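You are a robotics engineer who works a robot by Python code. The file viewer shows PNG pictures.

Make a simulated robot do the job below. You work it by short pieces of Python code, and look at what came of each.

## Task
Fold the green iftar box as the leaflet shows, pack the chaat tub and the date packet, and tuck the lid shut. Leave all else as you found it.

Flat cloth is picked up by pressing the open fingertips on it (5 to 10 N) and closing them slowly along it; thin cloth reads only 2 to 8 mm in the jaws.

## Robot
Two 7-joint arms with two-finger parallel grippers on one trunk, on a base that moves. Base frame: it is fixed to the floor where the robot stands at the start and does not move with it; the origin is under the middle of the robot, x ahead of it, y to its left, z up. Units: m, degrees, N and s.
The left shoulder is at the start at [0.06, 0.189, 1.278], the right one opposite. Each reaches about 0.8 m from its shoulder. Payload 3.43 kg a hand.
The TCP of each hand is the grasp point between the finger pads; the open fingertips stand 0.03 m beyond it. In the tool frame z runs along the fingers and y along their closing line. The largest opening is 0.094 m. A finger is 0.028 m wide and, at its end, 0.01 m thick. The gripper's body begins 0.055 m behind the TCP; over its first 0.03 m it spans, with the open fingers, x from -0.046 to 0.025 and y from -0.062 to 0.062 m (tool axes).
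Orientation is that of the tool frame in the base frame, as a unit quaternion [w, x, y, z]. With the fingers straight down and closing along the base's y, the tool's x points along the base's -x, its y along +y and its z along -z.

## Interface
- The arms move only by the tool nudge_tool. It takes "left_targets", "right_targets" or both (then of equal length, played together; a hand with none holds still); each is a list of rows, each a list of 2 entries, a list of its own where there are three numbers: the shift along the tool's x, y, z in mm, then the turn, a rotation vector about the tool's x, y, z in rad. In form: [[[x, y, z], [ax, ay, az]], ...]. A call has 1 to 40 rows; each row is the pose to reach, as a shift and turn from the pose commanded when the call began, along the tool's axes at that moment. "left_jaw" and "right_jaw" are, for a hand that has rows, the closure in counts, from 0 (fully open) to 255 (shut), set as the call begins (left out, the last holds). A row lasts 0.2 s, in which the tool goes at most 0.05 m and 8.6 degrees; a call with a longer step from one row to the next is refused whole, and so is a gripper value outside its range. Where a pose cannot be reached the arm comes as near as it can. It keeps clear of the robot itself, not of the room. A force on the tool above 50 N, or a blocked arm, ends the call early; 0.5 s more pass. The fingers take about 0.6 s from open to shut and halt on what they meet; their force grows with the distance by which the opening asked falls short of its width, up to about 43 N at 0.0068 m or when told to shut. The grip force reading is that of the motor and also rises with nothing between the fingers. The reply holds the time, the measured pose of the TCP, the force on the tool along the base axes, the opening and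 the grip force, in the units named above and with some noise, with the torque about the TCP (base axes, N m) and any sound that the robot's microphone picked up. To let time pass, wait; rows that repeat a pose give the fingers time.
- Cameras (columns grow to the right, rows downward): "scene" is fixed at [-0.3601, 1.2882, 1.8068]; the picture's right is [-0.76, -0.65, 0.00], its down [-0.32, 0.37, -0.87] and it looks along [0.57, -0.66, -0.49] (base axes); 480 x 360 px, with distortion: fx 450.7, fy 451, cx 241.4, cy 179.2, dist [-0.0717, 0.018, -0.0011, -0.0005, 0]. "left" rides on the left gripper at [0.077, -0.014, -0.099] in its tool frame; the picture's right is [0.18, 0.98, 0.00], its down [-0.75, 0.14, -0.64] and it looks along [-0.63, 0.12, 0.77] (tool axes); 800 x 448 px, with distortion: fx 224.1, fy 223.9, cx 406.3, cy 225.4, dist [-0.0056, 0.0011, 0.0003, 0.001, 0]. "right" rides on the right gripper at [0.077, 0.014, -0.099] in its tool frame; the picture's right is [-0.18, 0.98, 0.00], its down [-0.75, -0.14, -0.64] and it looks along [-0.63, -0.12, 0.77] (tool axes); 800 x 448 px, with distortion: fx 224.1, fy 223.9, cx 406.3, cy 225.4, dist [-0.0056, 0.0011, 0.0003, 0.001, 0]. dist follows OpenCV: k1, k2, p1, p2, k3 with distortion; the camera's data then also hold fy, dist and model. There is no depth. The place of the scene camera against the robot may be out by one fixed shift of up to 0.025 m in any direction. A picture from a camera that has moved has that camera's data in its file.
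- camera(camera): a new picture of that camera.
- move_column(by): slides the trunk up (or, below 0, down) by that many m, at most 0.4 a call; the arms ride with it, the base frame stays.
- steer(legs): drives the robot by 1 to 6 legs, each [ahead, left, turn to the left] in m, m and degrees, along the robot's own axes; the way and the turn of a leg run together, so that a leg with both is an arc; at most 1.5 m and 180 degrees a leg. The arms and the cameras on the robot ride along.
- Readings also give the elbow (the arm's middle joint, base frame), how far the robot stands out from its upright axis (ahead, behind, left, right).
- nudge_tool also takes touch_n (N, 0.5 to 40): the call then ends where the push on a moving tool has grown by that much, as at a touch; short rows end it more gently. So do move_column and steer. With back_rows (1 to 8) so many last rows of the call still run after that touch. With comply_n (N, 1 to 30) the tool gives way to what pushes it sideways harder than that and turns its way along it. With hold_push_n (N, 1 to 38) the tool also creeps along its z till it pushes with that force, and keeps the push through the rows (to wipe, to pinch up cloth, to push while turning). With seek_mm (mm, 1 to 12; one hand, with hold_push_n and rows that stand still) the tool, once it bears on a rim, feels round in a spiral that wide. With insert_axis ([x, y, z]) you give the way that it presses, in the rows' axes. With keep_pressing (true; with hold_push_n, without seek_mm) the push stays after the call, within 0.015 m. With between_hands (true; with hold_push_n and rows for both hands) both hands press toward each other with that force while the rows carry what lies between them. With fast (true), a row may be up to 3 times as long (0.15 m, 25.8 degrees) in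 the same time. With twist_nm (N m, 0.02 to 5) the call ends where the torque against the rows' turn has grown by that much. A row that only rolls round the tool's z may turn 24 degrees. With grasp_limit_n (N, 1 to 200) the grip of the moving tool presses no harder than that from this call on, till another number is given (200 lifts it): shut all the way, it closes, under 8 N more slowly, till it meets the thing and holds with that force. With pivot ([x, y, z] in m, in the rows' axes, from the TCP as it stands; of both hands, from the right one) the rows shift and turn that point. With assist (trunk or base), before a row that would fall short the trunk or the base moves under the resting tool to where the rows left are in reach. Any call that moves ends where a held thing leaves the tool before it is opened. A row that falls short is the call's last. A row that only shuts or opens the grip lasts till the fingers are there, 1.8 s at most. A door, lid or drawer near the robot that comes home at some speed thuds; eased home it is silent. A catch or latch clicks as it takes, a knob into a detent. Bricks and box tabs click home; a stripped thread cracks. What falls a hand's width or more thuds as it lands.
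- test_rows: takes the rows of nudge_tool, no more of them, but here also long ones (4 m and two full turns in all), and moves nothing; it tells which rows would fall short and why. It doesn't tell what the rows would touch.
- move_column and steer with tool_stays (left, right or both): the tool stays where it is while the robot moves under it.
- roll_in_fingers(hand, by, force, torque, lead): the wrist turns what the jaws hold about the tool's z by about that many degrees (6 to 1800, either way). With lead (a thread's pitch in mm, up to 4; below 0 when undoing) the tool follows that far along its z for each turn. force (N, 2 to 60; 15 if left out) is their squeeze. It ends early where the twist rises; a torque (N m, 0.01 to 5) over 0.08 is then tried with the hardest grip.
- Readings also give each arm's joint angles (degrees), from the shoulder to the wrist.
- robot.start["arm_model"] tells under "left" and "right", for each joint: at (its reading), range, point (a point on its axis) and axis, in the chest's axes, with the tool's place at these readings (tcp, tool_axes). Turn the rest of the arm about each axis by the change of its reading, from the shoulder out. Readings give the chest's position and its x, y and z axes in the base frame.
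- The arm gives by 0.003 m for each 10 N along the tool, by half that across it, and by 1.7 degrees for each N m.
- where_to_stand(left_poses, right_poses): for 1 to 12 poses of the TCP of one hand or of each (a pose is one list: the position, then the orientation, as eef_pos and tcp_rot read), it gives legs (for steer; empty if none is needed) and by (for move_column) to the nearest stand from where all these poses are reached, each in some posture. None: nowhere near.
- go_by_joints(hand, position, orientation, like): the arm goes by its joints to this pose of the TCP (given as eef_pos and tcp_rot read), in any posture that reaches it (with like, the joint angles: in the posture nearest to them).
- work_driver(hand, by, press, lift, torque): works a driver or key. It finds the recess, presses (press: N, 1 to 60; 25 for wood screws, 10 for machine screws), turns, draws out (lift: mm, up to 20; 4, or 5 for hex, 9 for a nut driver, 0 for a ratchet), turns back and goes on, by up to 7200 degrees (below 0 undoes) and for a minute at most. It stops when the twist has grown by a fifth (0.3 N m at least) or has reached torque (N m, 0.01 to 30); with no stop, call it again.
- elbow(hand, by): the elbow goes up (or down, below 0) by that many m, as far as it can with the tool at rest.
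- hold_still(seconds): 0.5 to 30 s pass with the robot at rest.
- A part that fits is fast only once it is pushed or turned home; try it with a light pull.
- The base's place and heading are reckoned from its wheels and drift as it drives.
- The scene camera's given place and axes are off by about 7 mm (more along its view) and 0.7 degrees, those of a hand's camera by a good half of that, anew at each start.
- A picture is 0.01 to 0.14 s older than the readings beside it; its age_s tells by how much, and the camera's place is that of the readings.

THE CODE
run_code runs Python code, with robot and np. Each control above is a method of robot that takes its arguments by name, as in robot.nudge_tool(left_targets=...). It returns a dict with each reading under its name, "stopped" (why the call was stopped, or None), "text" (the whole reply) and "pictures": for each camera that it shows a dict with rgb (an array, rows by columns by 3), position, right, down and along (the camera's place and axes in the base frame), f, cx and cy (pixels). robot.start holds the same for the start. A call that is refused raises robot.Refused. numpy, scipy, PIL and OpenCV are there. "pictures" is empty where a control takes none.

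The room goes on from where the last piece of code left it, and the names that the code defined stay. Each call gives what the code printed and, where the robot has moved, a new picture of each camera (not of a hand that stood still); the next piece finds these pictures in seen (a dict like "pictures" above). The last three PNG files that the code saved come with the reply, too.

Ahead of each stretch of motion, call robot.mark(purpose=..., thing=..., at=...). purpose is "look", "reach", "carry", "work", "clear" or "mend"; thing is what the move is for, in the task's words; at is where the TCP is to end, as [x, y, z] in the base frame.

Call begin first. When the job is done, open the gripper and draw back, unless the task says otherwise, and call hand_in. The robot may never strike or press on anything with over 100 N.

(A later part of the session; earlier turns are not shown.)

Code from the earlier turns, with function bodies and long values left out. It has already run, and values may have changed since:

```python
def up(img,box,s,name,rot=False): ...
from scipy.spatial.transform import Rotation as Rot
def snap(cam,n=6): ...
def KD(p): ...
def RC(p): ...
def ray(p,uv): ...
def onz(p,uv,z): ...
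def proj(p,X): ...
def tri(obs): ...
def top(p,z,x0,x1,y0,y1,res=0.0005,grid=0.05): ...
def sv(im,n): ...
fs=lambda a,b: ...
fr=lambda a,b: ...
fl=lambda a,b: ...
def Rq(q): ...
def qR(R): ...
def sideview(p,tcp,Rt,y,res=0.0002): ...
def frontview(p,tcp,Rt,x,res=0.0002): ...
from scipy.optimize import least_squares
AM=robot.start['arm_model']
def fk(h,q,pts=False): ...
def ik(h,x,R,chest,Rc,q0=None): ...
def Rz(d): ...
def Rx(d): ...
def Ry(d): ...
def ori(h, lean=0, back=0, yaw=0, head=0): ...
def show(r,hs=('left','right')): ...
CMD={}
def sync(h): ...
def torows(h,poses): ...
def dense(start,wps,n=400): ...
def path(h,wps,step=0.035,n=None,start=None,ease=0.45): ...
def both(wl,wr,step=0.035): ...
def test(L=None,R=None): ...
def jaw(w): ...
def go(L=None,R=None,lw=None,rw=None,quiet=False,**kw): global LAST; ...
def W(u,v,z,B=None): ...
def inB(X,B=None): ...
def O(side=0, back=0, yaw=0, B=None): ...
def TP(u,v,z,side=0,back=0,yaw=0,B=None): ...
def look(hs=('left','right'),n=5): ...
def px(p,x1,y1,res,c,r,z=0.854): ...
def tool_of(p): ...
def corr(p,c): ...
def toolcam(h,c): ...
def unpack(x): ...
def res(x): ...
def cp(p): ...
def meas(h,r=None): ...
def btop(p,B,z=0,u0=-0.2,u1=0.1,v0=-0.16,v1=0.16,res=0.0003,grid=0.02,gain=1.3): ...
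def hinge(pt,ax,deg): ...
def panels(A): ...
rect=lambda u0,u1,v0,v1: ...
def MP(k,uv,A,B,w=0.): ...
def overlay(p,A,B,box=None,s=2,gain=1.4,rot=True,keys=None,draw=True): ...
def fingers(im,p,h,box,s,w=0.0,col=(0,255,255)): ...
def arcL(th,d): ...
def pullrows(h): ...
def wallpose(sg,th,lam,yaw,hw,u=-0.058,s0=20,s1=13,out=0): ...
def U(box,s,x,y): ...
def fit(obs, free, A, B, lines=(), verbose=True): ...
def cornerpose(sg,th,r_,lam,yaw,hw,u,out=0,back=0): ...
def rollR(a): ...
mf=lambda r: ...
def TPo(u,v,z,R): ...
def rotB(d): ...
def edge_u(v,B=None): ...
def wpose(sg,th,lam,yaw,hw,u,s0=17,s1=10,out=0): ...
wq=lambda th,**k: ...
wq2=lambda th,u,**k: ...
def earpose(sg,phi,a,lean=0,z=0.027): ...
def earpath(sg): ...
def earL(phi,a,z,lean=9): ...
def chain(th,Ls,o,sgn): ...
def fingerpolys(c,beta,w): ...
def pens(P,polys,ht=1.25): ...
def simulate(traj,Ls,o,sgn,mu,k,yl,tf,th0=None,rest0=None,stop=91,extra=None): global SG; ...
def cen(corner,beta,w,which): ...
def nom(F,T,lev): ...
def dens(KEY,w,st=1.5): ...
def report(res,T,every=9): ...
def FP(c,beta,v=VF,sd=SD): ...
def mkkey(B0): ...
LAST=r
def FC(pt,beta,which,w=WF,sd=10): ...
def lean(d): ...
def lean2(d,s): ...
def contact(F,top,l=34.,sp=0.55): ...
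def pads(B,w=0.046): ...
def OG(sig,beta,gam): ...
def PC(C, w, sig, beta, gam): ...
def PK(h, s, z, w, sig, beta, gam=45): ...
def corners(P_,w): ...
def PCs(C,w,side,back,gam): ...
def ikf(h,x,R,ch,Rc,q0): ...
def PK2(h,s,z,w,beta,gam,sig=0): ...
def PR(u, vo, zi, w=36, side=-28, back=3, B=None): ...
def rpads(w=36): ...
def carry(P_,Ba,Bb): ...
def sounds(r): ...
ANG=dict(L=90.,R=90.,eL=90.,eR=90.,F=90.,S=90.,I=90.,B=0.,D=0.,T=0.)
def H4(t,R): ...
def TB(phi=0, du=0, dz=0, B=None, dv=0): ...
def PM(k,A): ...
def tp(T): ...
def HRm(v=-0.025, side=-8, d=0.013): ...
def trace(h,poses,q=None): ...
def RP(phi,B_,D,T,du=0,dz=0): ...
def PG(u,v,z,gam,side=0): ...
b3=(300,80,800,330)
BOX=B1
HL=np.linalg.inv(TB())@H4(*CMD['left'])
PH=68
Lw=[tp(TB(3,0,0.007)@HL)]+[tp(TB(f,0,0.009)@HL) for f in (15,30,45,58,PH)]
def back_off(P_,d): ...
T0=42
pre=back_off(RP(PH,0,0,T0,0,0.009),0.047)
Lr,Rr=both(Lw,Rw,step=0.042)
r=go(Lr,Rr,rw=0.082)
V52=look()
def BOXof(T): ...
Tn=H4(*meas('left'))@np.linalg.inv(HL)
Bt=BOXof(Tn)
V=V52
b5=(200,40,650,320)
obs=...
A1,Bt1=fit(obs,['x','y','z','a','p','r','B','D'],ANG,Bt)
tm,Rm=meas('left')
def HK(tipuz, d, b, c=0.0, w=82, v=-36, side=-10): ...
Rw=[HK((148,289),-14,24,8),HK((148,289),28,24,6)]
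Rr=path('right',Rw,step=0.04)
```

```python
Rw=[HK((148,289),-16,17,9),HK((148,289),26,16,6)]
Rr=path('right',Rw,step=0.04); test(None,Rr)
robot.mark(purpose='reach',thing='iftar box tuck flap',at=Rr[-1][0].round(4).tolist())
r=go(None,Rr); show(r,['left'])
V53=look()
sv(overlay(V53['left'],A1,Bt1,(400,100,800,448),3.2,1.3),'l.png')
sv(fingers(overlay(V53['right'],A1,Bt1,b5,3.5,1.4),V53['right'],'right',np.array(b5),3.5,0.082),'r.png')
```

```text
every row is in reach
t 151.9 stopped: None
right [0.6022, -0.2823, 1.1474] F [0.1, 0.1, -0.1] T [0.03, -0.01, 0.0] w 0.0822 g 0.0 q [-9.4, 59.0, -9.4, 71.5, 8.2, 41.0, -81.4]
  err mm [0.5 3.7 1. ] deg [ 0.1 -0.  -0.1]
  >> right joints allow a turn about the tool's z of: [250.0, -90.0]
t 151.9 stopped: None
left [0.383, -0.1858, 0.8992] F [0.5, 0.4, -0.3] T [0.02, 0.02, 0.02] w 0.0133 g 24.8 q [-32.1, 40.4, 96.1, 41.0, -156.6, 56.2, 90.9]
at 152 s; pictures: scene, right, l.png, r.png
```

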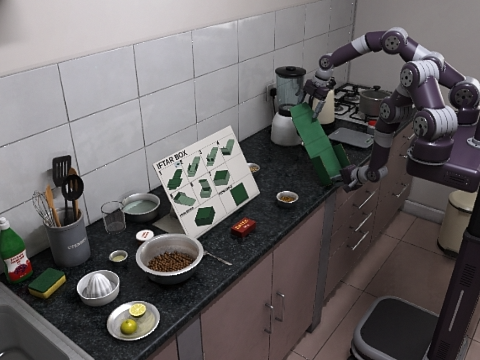

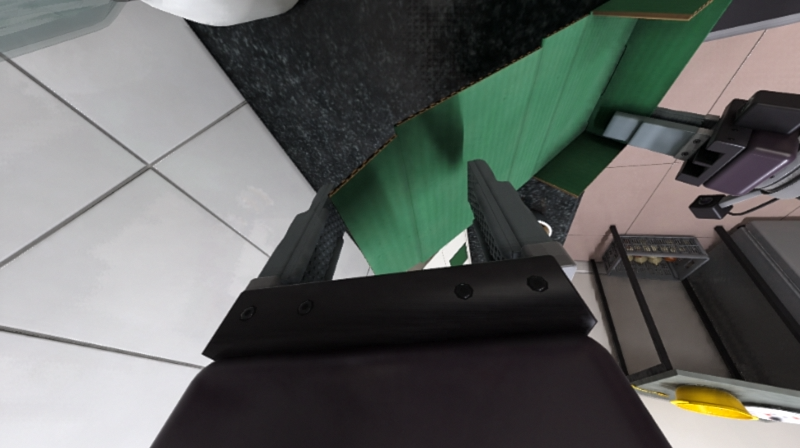

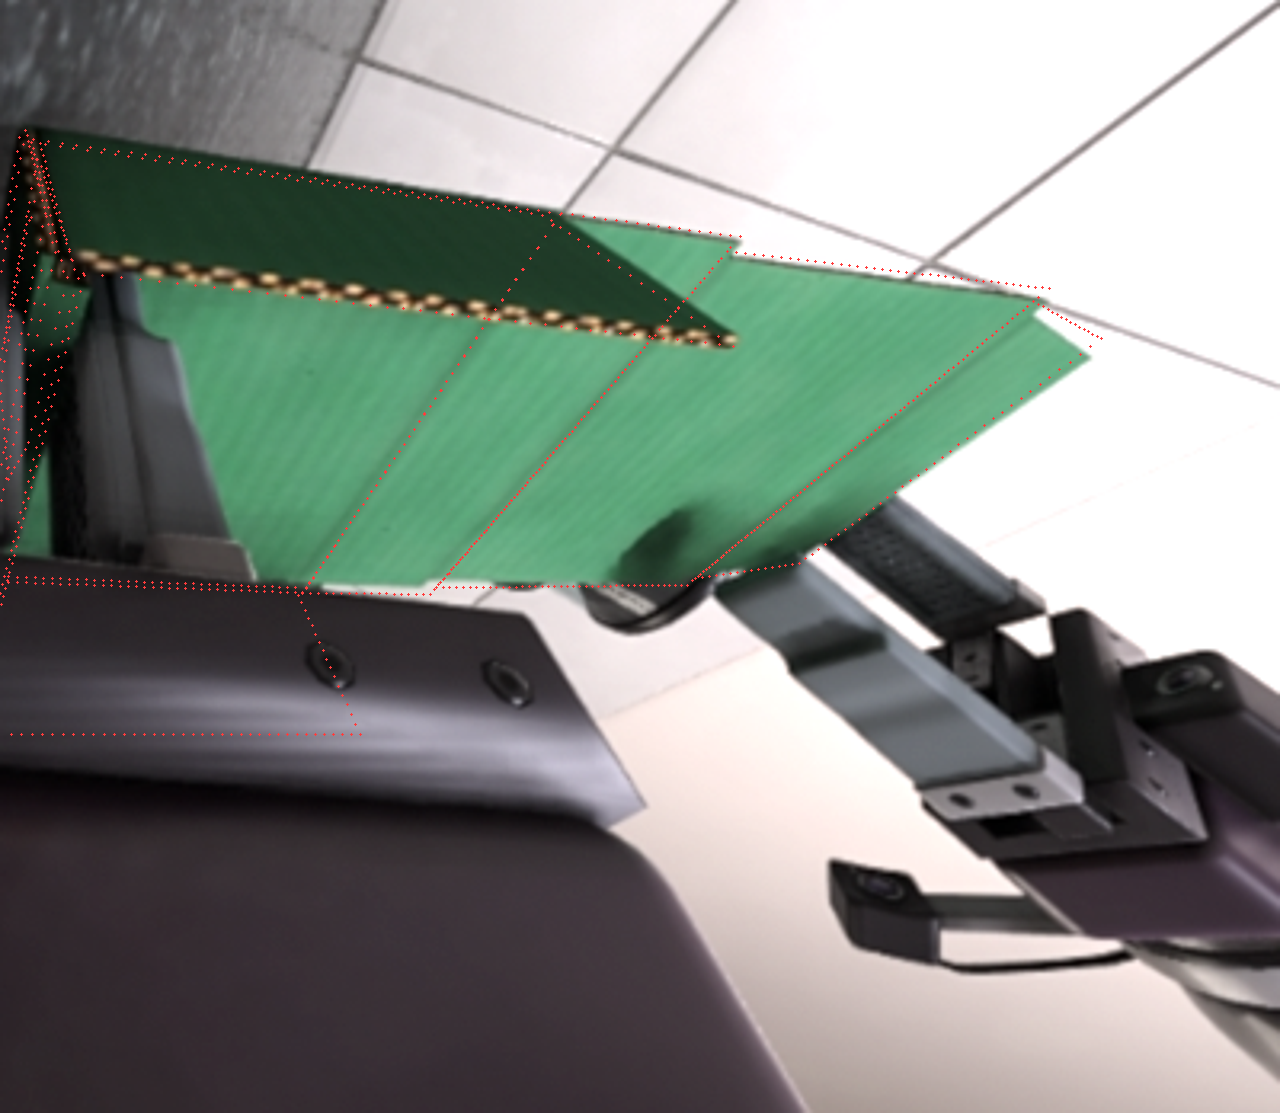

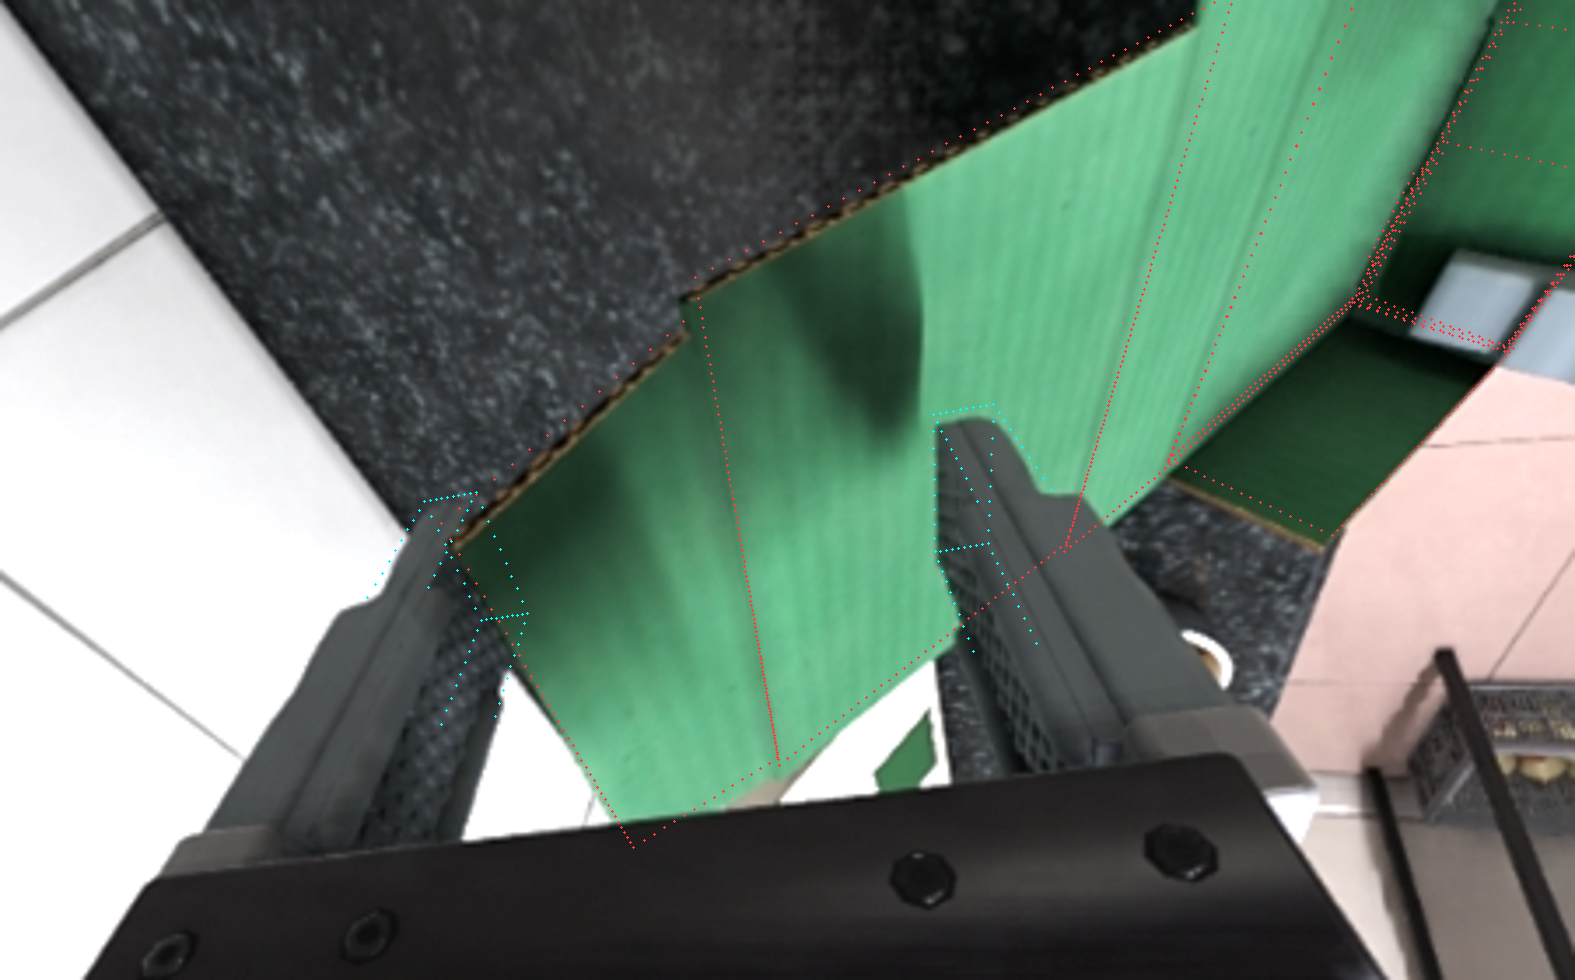

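```python
from scipy.interpolate import PchipInterpolator as PI
S_=[0,1,2,3,4,5,6]
phc=PI(S_,[68,63,56,44,30,16,8]); pha=PI(S_,[54,58,55,44,30,15,5]); alf=PI(S_,[51,62,74,83,90,96,101]); dd=PI(S_,[26,26,28,32,36,38,38]); cc=PI(S_,[6,0,0,0,0,0,0]); bb=PI(S_,[16,16,17,18,19,20,20]); dzl=PI(S_,[9,14,17,17,16,15,13])
ss=np.array([0.25,0.6,1.0,1.45,1.9,2.35,2.8,3.2,3.6,4.0,4.4,4.8,5.2,5.55,5.85,6.0])
Lr=[tp(TB(float(phc(s)),0,float(dzl(s))/1000)@HL) for s in ss]
def tipof(s):
    f=np.radians(pha(s)); a=np.radians(alf(s)); return np.array([-67.25,-2.5+dzl(s)])+134.75*np.array([np.cos(f),np.sin(f)])+225.5*np.array([np.cos(a),np.sin(a)])
print(tipof(0),tipof(6))
Rr=[HK(tipof(s),float(dd(s)),float(bb(s)),float(cc(s))) for s in ss]
print([round(np.linalg.norm(a[0]-b[0])*1000) for a,b in zip([CMD['right']]+Rr,Rr)])
test(Lr,Rr)
robot.mark(purpose='work',thing='iftar box back wall',at=Rr[-1][0].round(4).tolist())
r=go(Lr,Rr)
V54=look()
Tn=H4(*meas('left'))@np.linalg.inv(HL); Bt=BOXof(Tn); print(Bt)
A2=dict(ANG,B=90,D=8,T=0)
sv(overlay(V54['left'],A2,Bt,(300,60,800,400),3.2,1.4),'l.png')
sv(fingers(overlay(V54['right'],A2,Bt,b5,3.5,1.4),V54['right'],'right',np.array(b5),3.5,0.082),'r.png')
```

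```text
[153.86581093 290.7614543 ] [ 23.95980711 243.6011662 ]
[14, 22, 21, 20, 17, 10, 9, 10, 12, 14, 15, 16, 14, 12, 9, 4]
every row is in reach
t 155.7 stopped: None
left [0.4181, -0.1836, 0.9294] F [0.1, 4.6, -3.9] T [-0.33, 0.49, 0.52] w 0.0135 g 25.7 q [-19.2, 50.0, 42.7, 67.4, -165.0, -11.8, 89.2]
right [0.4747, -0.2782, 1.0883] F [-0.6, -4.8, 4.2] T [-0.05, -0.16, -0.22] w 0.0821 g 1.1 q [-14.8, 34.2, 23.2, 95.4, 22.3, 5.1, -92.5]
  err mm [-1.6  2.8  0.2] deg [-1.2  0.4  0.1]
  err mm [-1.7 -0.8  3.1] deg [-0.3 -0.4 -0.6]
  >> left joints allow a turn about the tool's z of: [260.0, -100.0]
  >> right joints allow a turn about the tool's z of: [140.0, -90.0]
{'c': array([ 0.48742706, -0.24098316]), 'z': np.float64(0.8873100618046269), 'a': np.float64(-2.193503425024526), 'p': np.float64(-7.691844653884646), 'r': np.float64(-0.7986215327341244)}
at 156 s; pictures: scene, right, left, l.png, r.png
```

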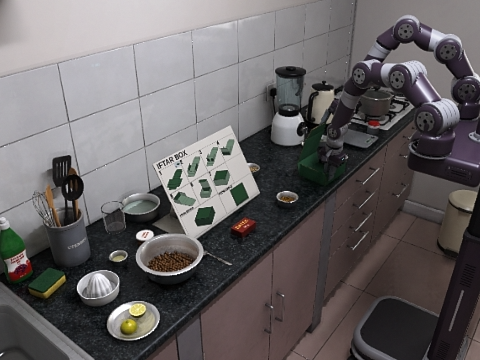

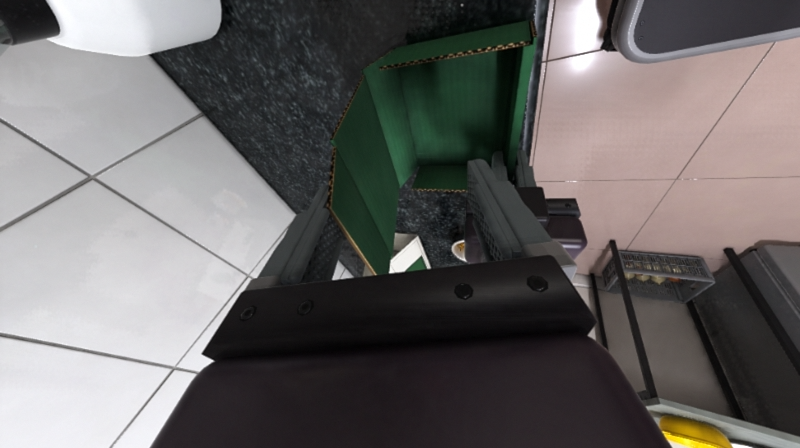

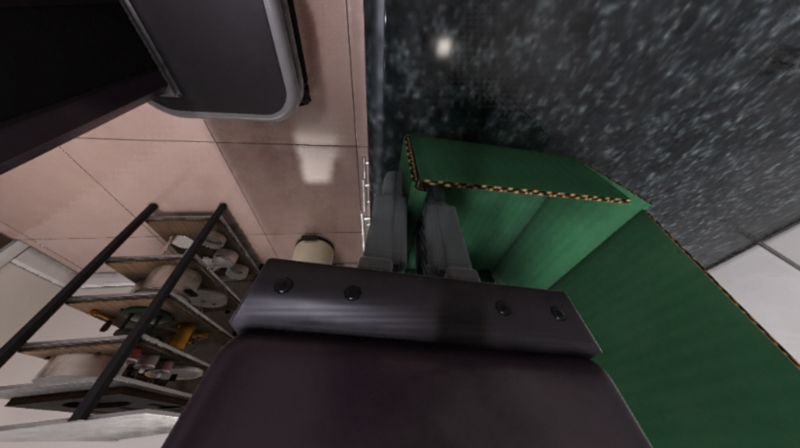

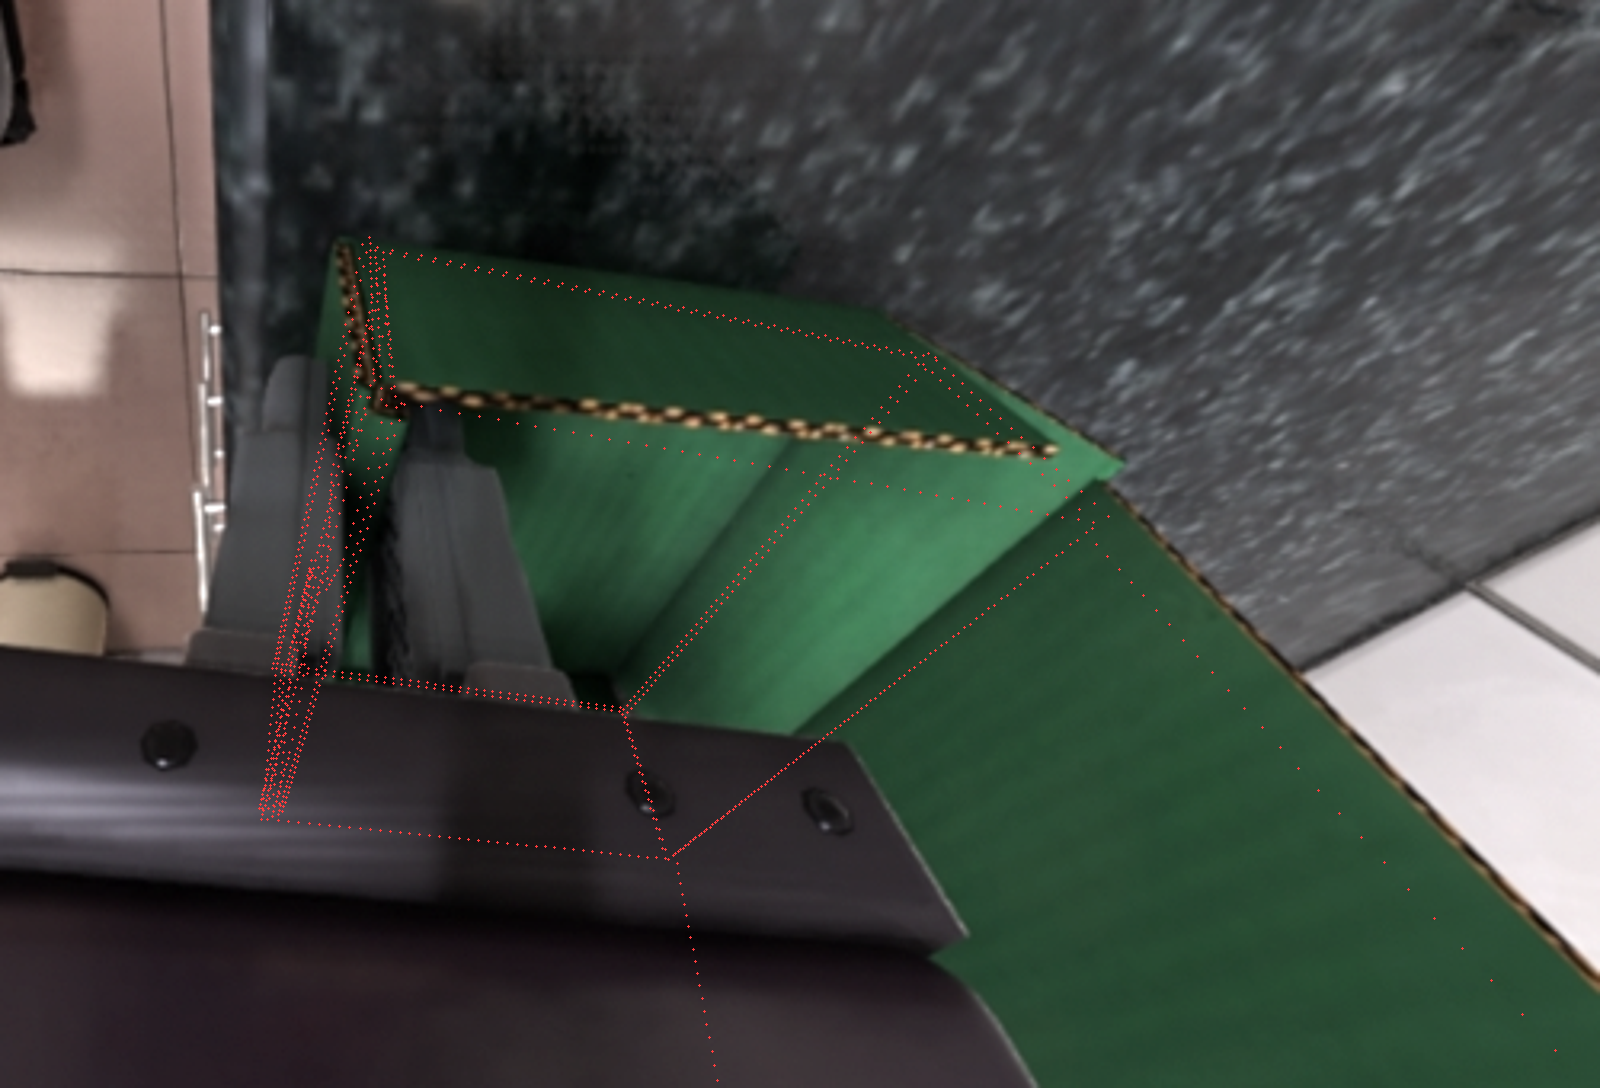

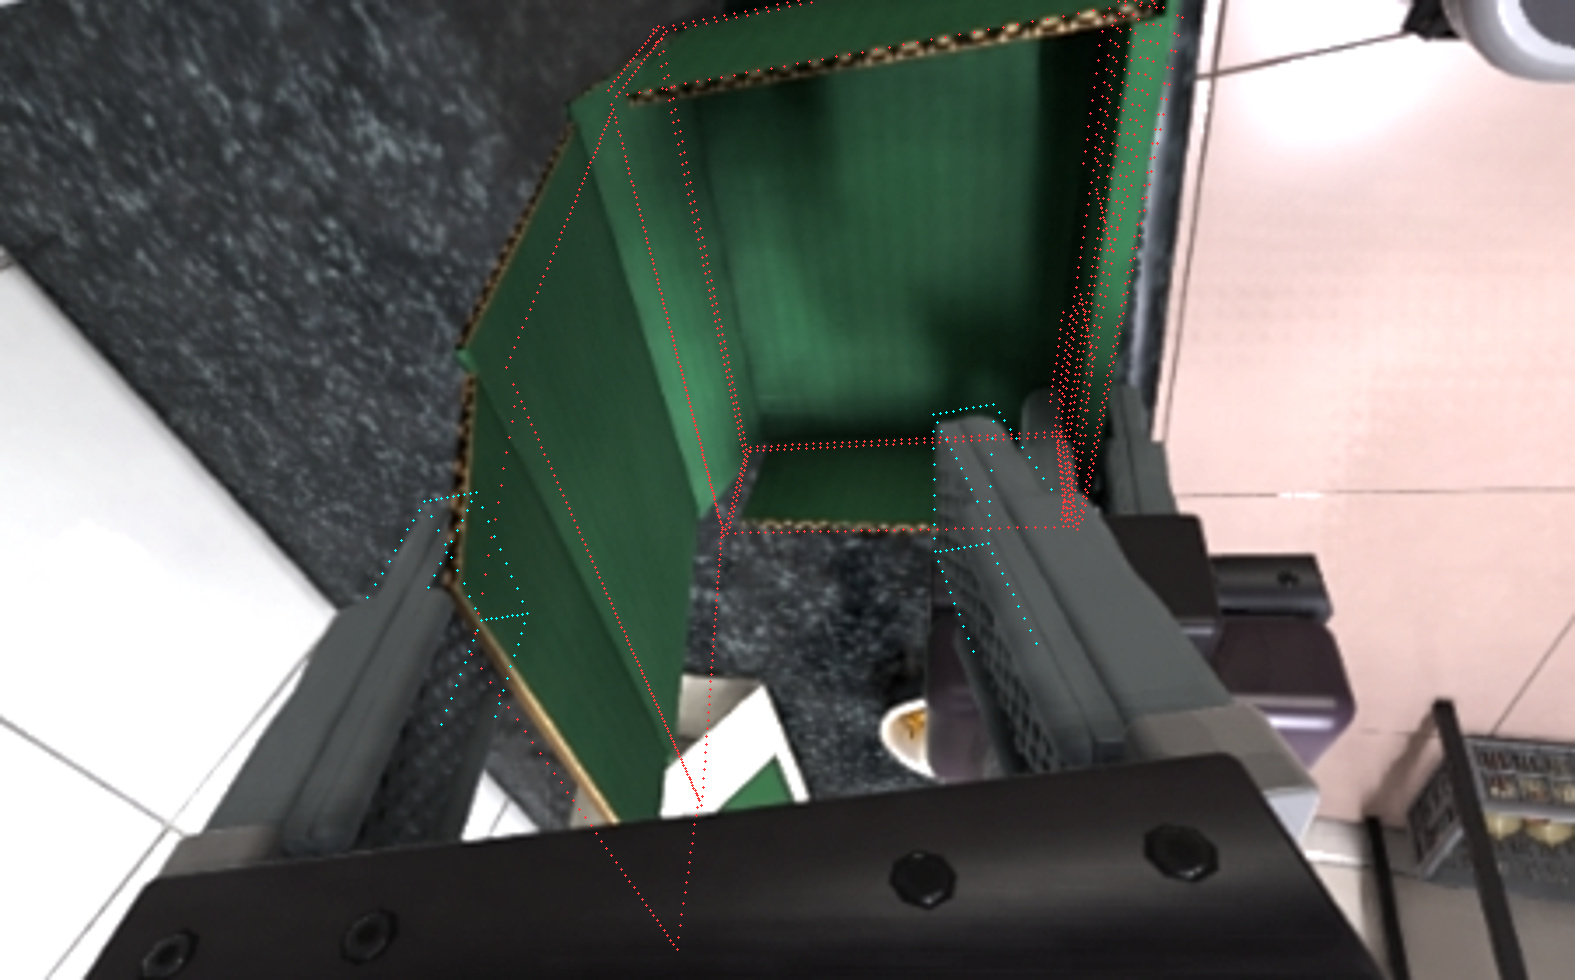

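```python
V=V54; b6=(300,60,800,400)
obs=[(V['left'],'L',(64.3,132,-1.25),U(b6,3.2,1056,450)),(V['left'],'B',(122.5,76.7,0),U(b6,3.2,1125,464)),
     (V['left'],'F',(-120.5,77.7,-1.25),U(b6,3.2,366,383)),(V['left'],'F',(-66,77.7,-1.25),U(b6,3.2,342,244)),
     (V['right'],'T',(293,-58,-1.25),U(b5,3.5,452,590)),(V['right'],'D',(246,-72.5,-1.25),U(b5,3.5,461,350)),
     (V['right'],'B',(122.5,-76.7,-1.25),U(b5,3.5,571,104)),(V['right'],'B',(122.5,76.7,0),U(b5,3.5,702,514)),(V['right'],'L',(64.3,132,-1.25),U(b5,3.5,745,524)),(V['right'],'R',(64.3,-132,-1.25),U(b5,3.5,626,99)),(V['right'],'R',(-63,-132,-1.25),U(b5,3.5,1160,10))]
lines=[(V['left'],'D',(122.5,72.5,-1.25),(246,72.5,-1.25),U(b6,3.2,1595,985)),(V['right'],'T',(293,58,-1.25),(293,-58,-1.25),U(b5,3.5,612,820))]
A1,Bt1=fit(obs,['x','y','z','a','p','r','B','D','T'],A2,Bt,lines)
for k,uv in (('T',(293,0)),('T',(246,0)),('B',(67.5,-77)),('B',(67.5,77)),('F',(-66,-77)),('F',(-66,77))): print(k,uv,(inB(MP(k,uv,A1,Bt1,-1.25)[0])*1000).round(1))
t,R=meas('right')
for uv in ((293,-50),(293,-20),(246,-50),(246,-20)): print(uv,((MP('T',uv,A1,Bt1,-1.25)[0]-t)@R*1000).round(1))
sv(fingers(overlay(V['right'],A1,Bt1,(270,110,420,290),6,2.),V['right'],'right',np.array((270,110,420,290)),6,0.082),'r.png')
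```

```text
{'x': 482.5, 'y': -238.6, 'z': 882.9, 'a': -1.2, 'p': -0.8, 'r': -1.3, 'B': 74.8, 'D': 30.1, 'T': 5.1} res [ 2.4  1.5 -0.3 -3.4 -0.   0.2 -3.3 -3.6  0.1  0.1  0.3  0.1 -0.3 -1.4
  0.2  0.8 -2.2 -0.7 -0.8 -1.5  0.2 -1.3  4.2  0.1]
T (293, 0) [ 22.8  10.9 233.8]
T (246, 0) [ 39.6  10.3 189.9]
B (67.5, -77) [ 61.3 -70.1  19.6]
B (67.5, 77) [57.6 83.8 16.1]
F (-66, -77) [-72.2 -73.3  17.8]
F (-66, 77) [-75.8  80.6  14.3]
(293, -50) [  3.9 -38.2   3.1]
(293, -20) [-25.6 -37.1   8.4]
(246, -50) [ 12.3 -38.6  49.3]
(246, -20) [-17.2 -37.5  54.7]
at 156 s; pictures: r.png
```

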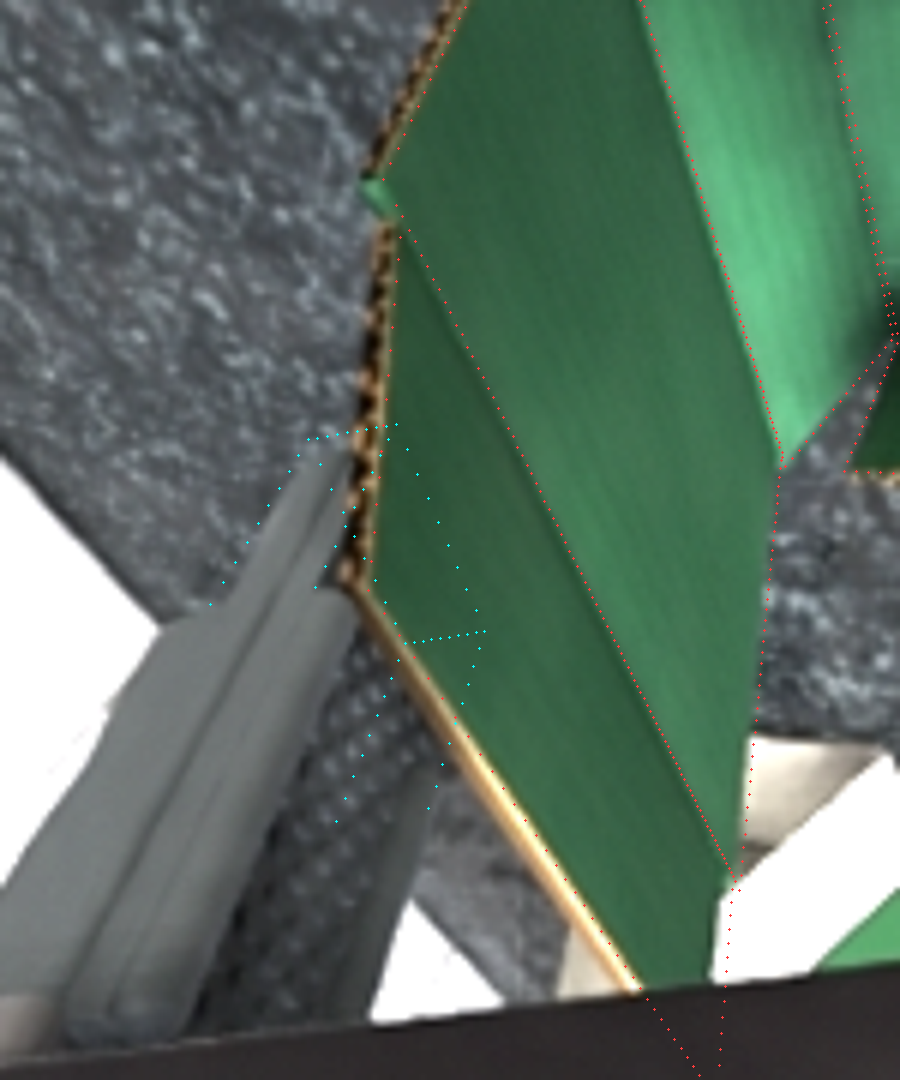

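```python
ch=np.array(LAST['chest position']); Rc=np.array(LAST['chest axes']).T
def wristpath(h,poses,q0=None):
    # elbow by least motion for the wrist centre; returns the hand's bend in and out of the arm's plane
    m=AM[h]; q=np.array(LAST[h+'_joint angles'],float) if q0 is None else q0.copy()
    def fa(q4):
        a,b=fk(h,np.r_[q4,0,0,0]); return a,b
    a1,b1=fk(h,np.r_[q[:4],0,0,0]); a2,b2=fk(h,np.r_[q[:4],0,30,0]); Lw_=np.linalg.norm(a1-a2)/(2*np.sin(np.radians(15)))
    out=[]
    for p_,R_ in poses:
        wc=Rc.T@(p_-R_[:,2]*Lw_-ch); qq=q[:4].copy()
        s=least_squares(lambda x:np.r_[(fa(x)[0]-fa(x)[1][:,2]*Lw_-wc)*1000,(x-qq)*0.02],qq); q[:4]=s.x
        b0=fa(s.x)[1]; e1=fk(h,np.r_[s.x,0,1,0])[1][:,2]-b0[:,2]; e1/=np.linalg.norm(e1); e2=fk(h,np.r_[s.x,90,1,0])[1][:,2]-b0[:,2]; e2/=np.linalg.norm(e2)
        z=Rc.T@R_[:,2]; out.append((round(float(np.degrees(np.arctan2(z@e1,z@b0[:,2]))),1),round(float(np.degrees(np.arcsin(z@e2))),1)))
    return out
sync('right'); t,R=CMD['right']; print(wristpath('right',[CMD['right']]))
dzd=-0.0175
tipw=MP('T',(293,-46),A1,Bt1,-1.25)[0]; print(inB(tipw))
for sd in (-10,-8,-6,-4):
    Rn=O(sd,27,90); tipn=tipw+Rz(BOX['a'])@np.array([-0.022,0,-0.004+dzd])
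    Pn=(tipn-Rn[:,2]*0.007,Rn)
    print(sd,inB(Pn[0]).round(3),wristpath('right',path('right',[Pn],n=5,ease=0)))
```

```text
[(4.5, 1.4)]
[ 0.02391586 -0.03509235  0.23487458]
-10 [-0.001 -0.036  0.22 ] [(2.7, 1.0), (0.8, 0.7), (-1.1, 0.4), (-3.1, 0.0), (-5.0, -0.3)]
-8 [-0.001 -0.036  0.22 ] [(2.9, 0.6), (1.2, -0.2), (-0.5, -1.1), (-2.2, -1.9), (-3.9, -2.7)]
-6 [-0.001 -0.036  0.22 ] [(3.1, 0.1), (1.6, -1.2), (0.2, -2.5), (-1.2, -3.7), (-2.7, -5.0)]
-4 [-0.001 -0.036  0.22 ] [(3.3, -0.4), (2.1, -2.1), (0.9, -3.8), (-0.2, -5.6), (-1.4, -7.4)]
at 156 s; pictures: none, as the robot has not moved
```

```python
Rb=Rz(BOX['a'])
Rn=O(-9.4,29,90); tipn=tipw+Rb@np.array([-0.016,0.001,-0.0045+dzd]); Pn=(tipn-Rn[:,2]*0.0055,Rn)
Rr=path('right',[Pn],n=4,ease=0.); print(wristpath('right',Rr))
t,R=CMD['left']; Lr=path('left',[(t+Rb@np.array([0.006,0,-0.0168]),R)],n=4,ease=0.)
robot.mark(purpose='reach',thing='iftar box tuck flap',at=Rr[-1][0].round(4).tolist())
r=go(Lr,Rr,rw=0.0,grasp_limit_n=25)
V55=look()
sv(overlay(V55['left'],A2,Bt,b6,3.2,1.4,draw=False),'l.png')
sv(overlay(V55['right'],A2,Bt,(250,0,650,300),3.5,1.7,draw=False),'r.png')
```

```text
[(1.7, 0.6), (-1.2, -0.2), (-4.1, -1.0), (-7.0, -1.7)]
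t 157.5 stopped: None
left [0.4273, -0.1863, 0.917] F [-3.2, 0.2, 10.2] T [0.04, 0.32, -0.02] w 0.0133 g 24.8 q [-19.4, 64.0, 18.7, 81.2, -164.6, -7.9, 88.3]
right [0.4936, -0.2765, 1.0796] F [-0.8, -0.5, 2.2] T [-0.05, -0.04, 0.02] w 0.0352 g 0.4 q [-15.4, 25.5, 45.3, 80.6, 28.2, -2.0, -99.9]
  err mm [0.  1.1 4.1] deg [-0.3  0.1 -0.4]
  err mm [-0.7  2.  -0.9] deg [0.2 0.1 0.3]
  >> left joints allow a turn about the tool's z of: [260.0, -90.0]
  >> right joints allow a turn about the tool's z of: [130.0, -90.0]
at 158 s; pictures: scene, right, left, l.png, r.png
```

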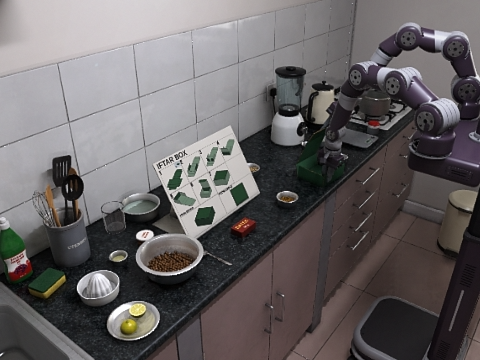

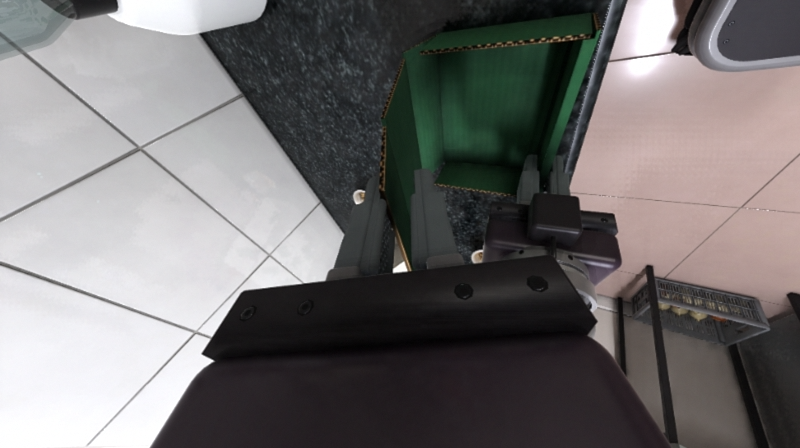

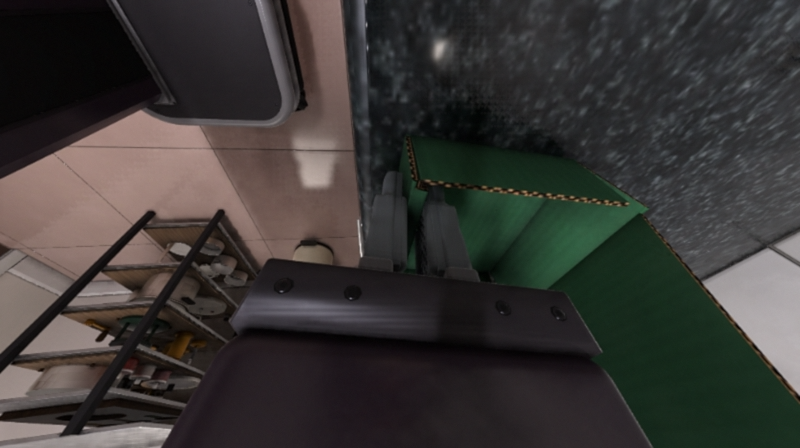

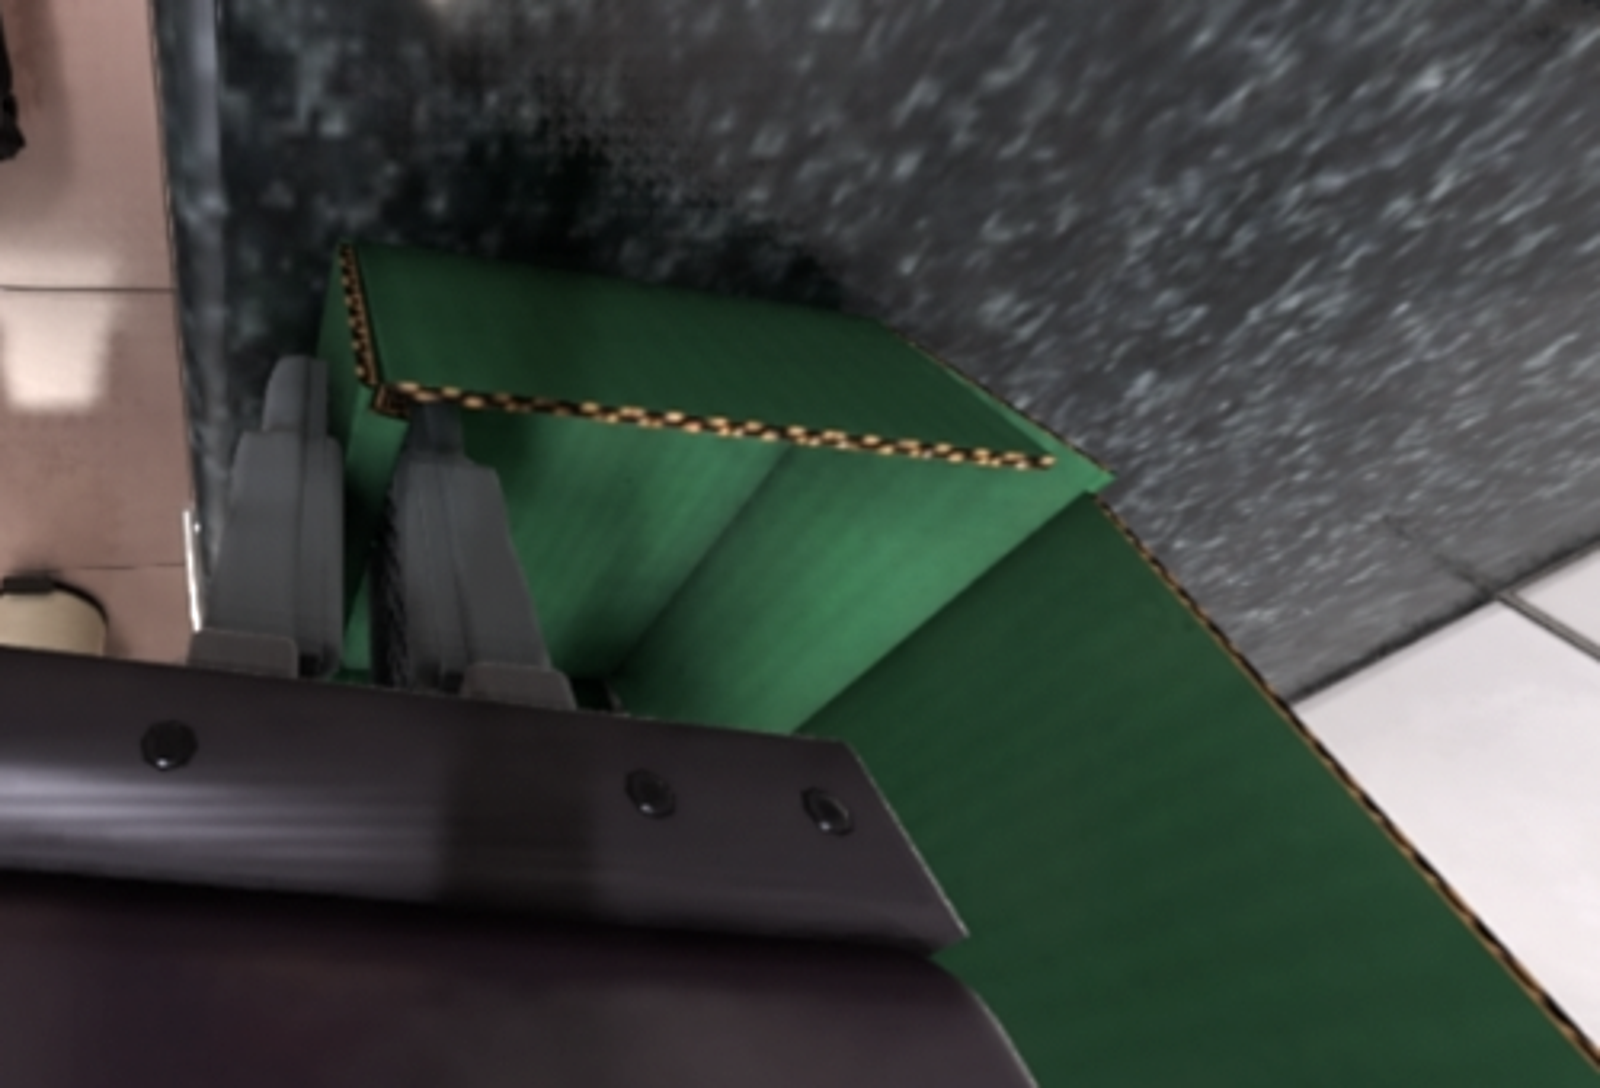

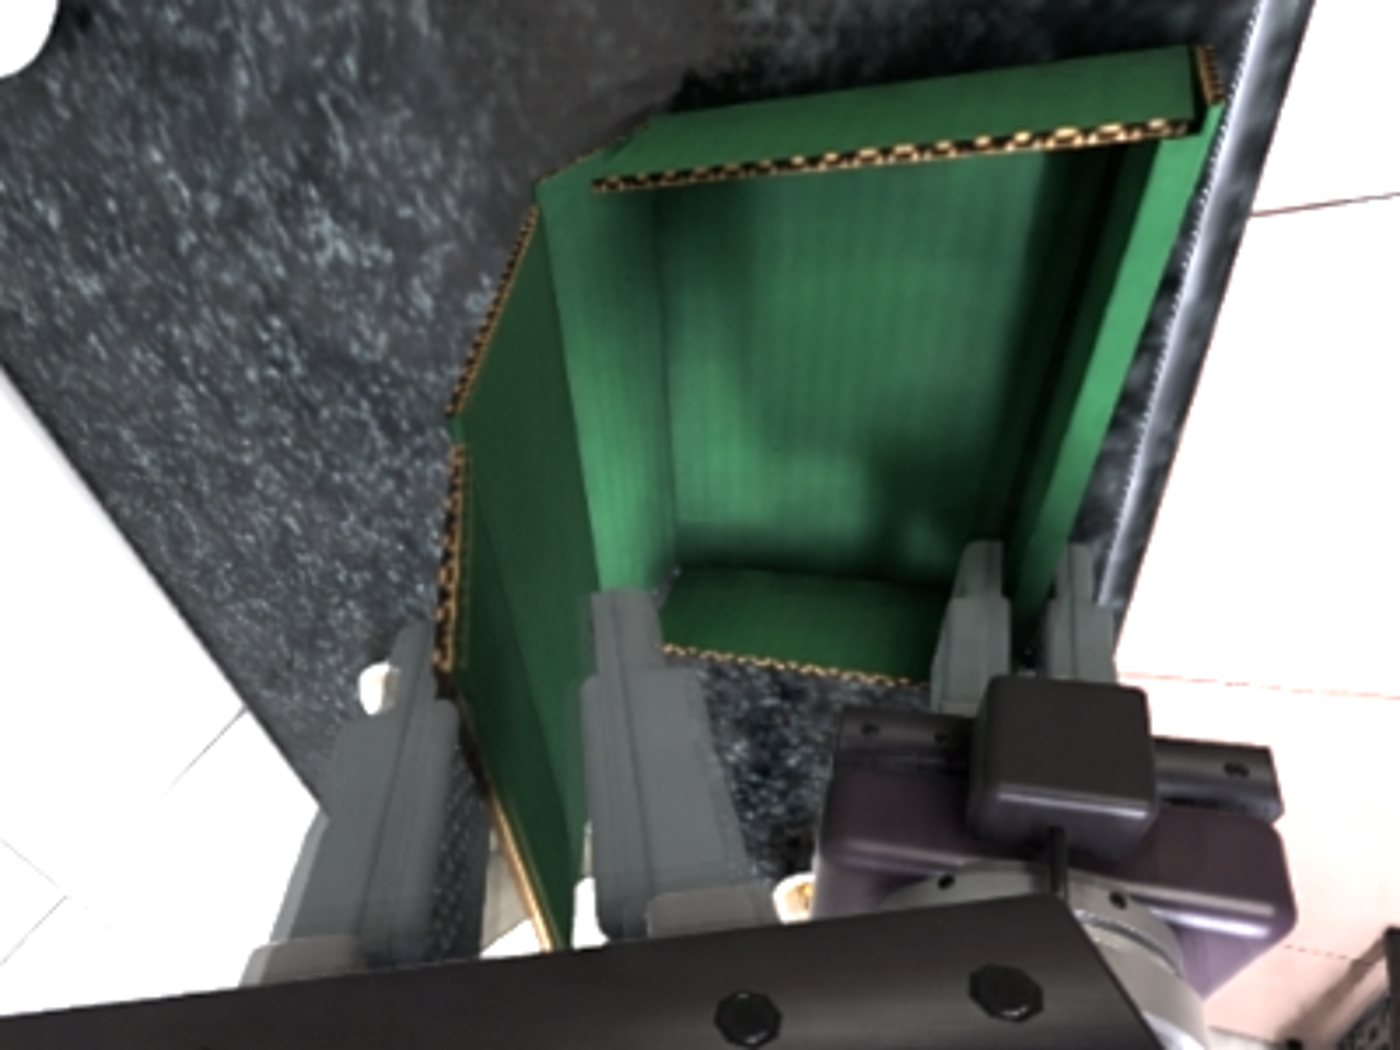

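```python
r=go(None,[CMD['right']],rw=0.0,grasp_limit_n=25); show(r,['left'])
V56=look(); b7=(250,0,650,300)
sv(overlay(V56['left'],A2,Bt,b6,3.2,1.4,draw=False),'l.png')
sv(overlay(V56['right'],A2,Bt,b7,3.5,1.7,draw=False),'r.png')
```

```text
t 159.3 stopped: None
right [0.4934, -0.2764, 1.0795] F [0.0, -1.4, 2.6] T [-0.25, -0.04, -0.15] w 0.0021 g 26.4 q [-15.5, 25.5, 45.1, 81.0, 28.3, -2.4, -99.8]
  err mm [-0.3  1.6 -0.8] deg [ 0.1 -0.1  0.2]
  >> right joints allow a turn about the tool's z of: [130.0, -90.0]
t 159.3 stopped: None
left [0.4276, -0.1861, 0.9169] F [-1.4, 1.9, 8.3] T [0.22, 0.34, 0.05] w 0.013 g 25.4 q [-19.4, 64.1, 18.5, 81.3, -165.0, -7.8, 88.8]
at 159 s; pictures: scene, right, l.png, r.png
```

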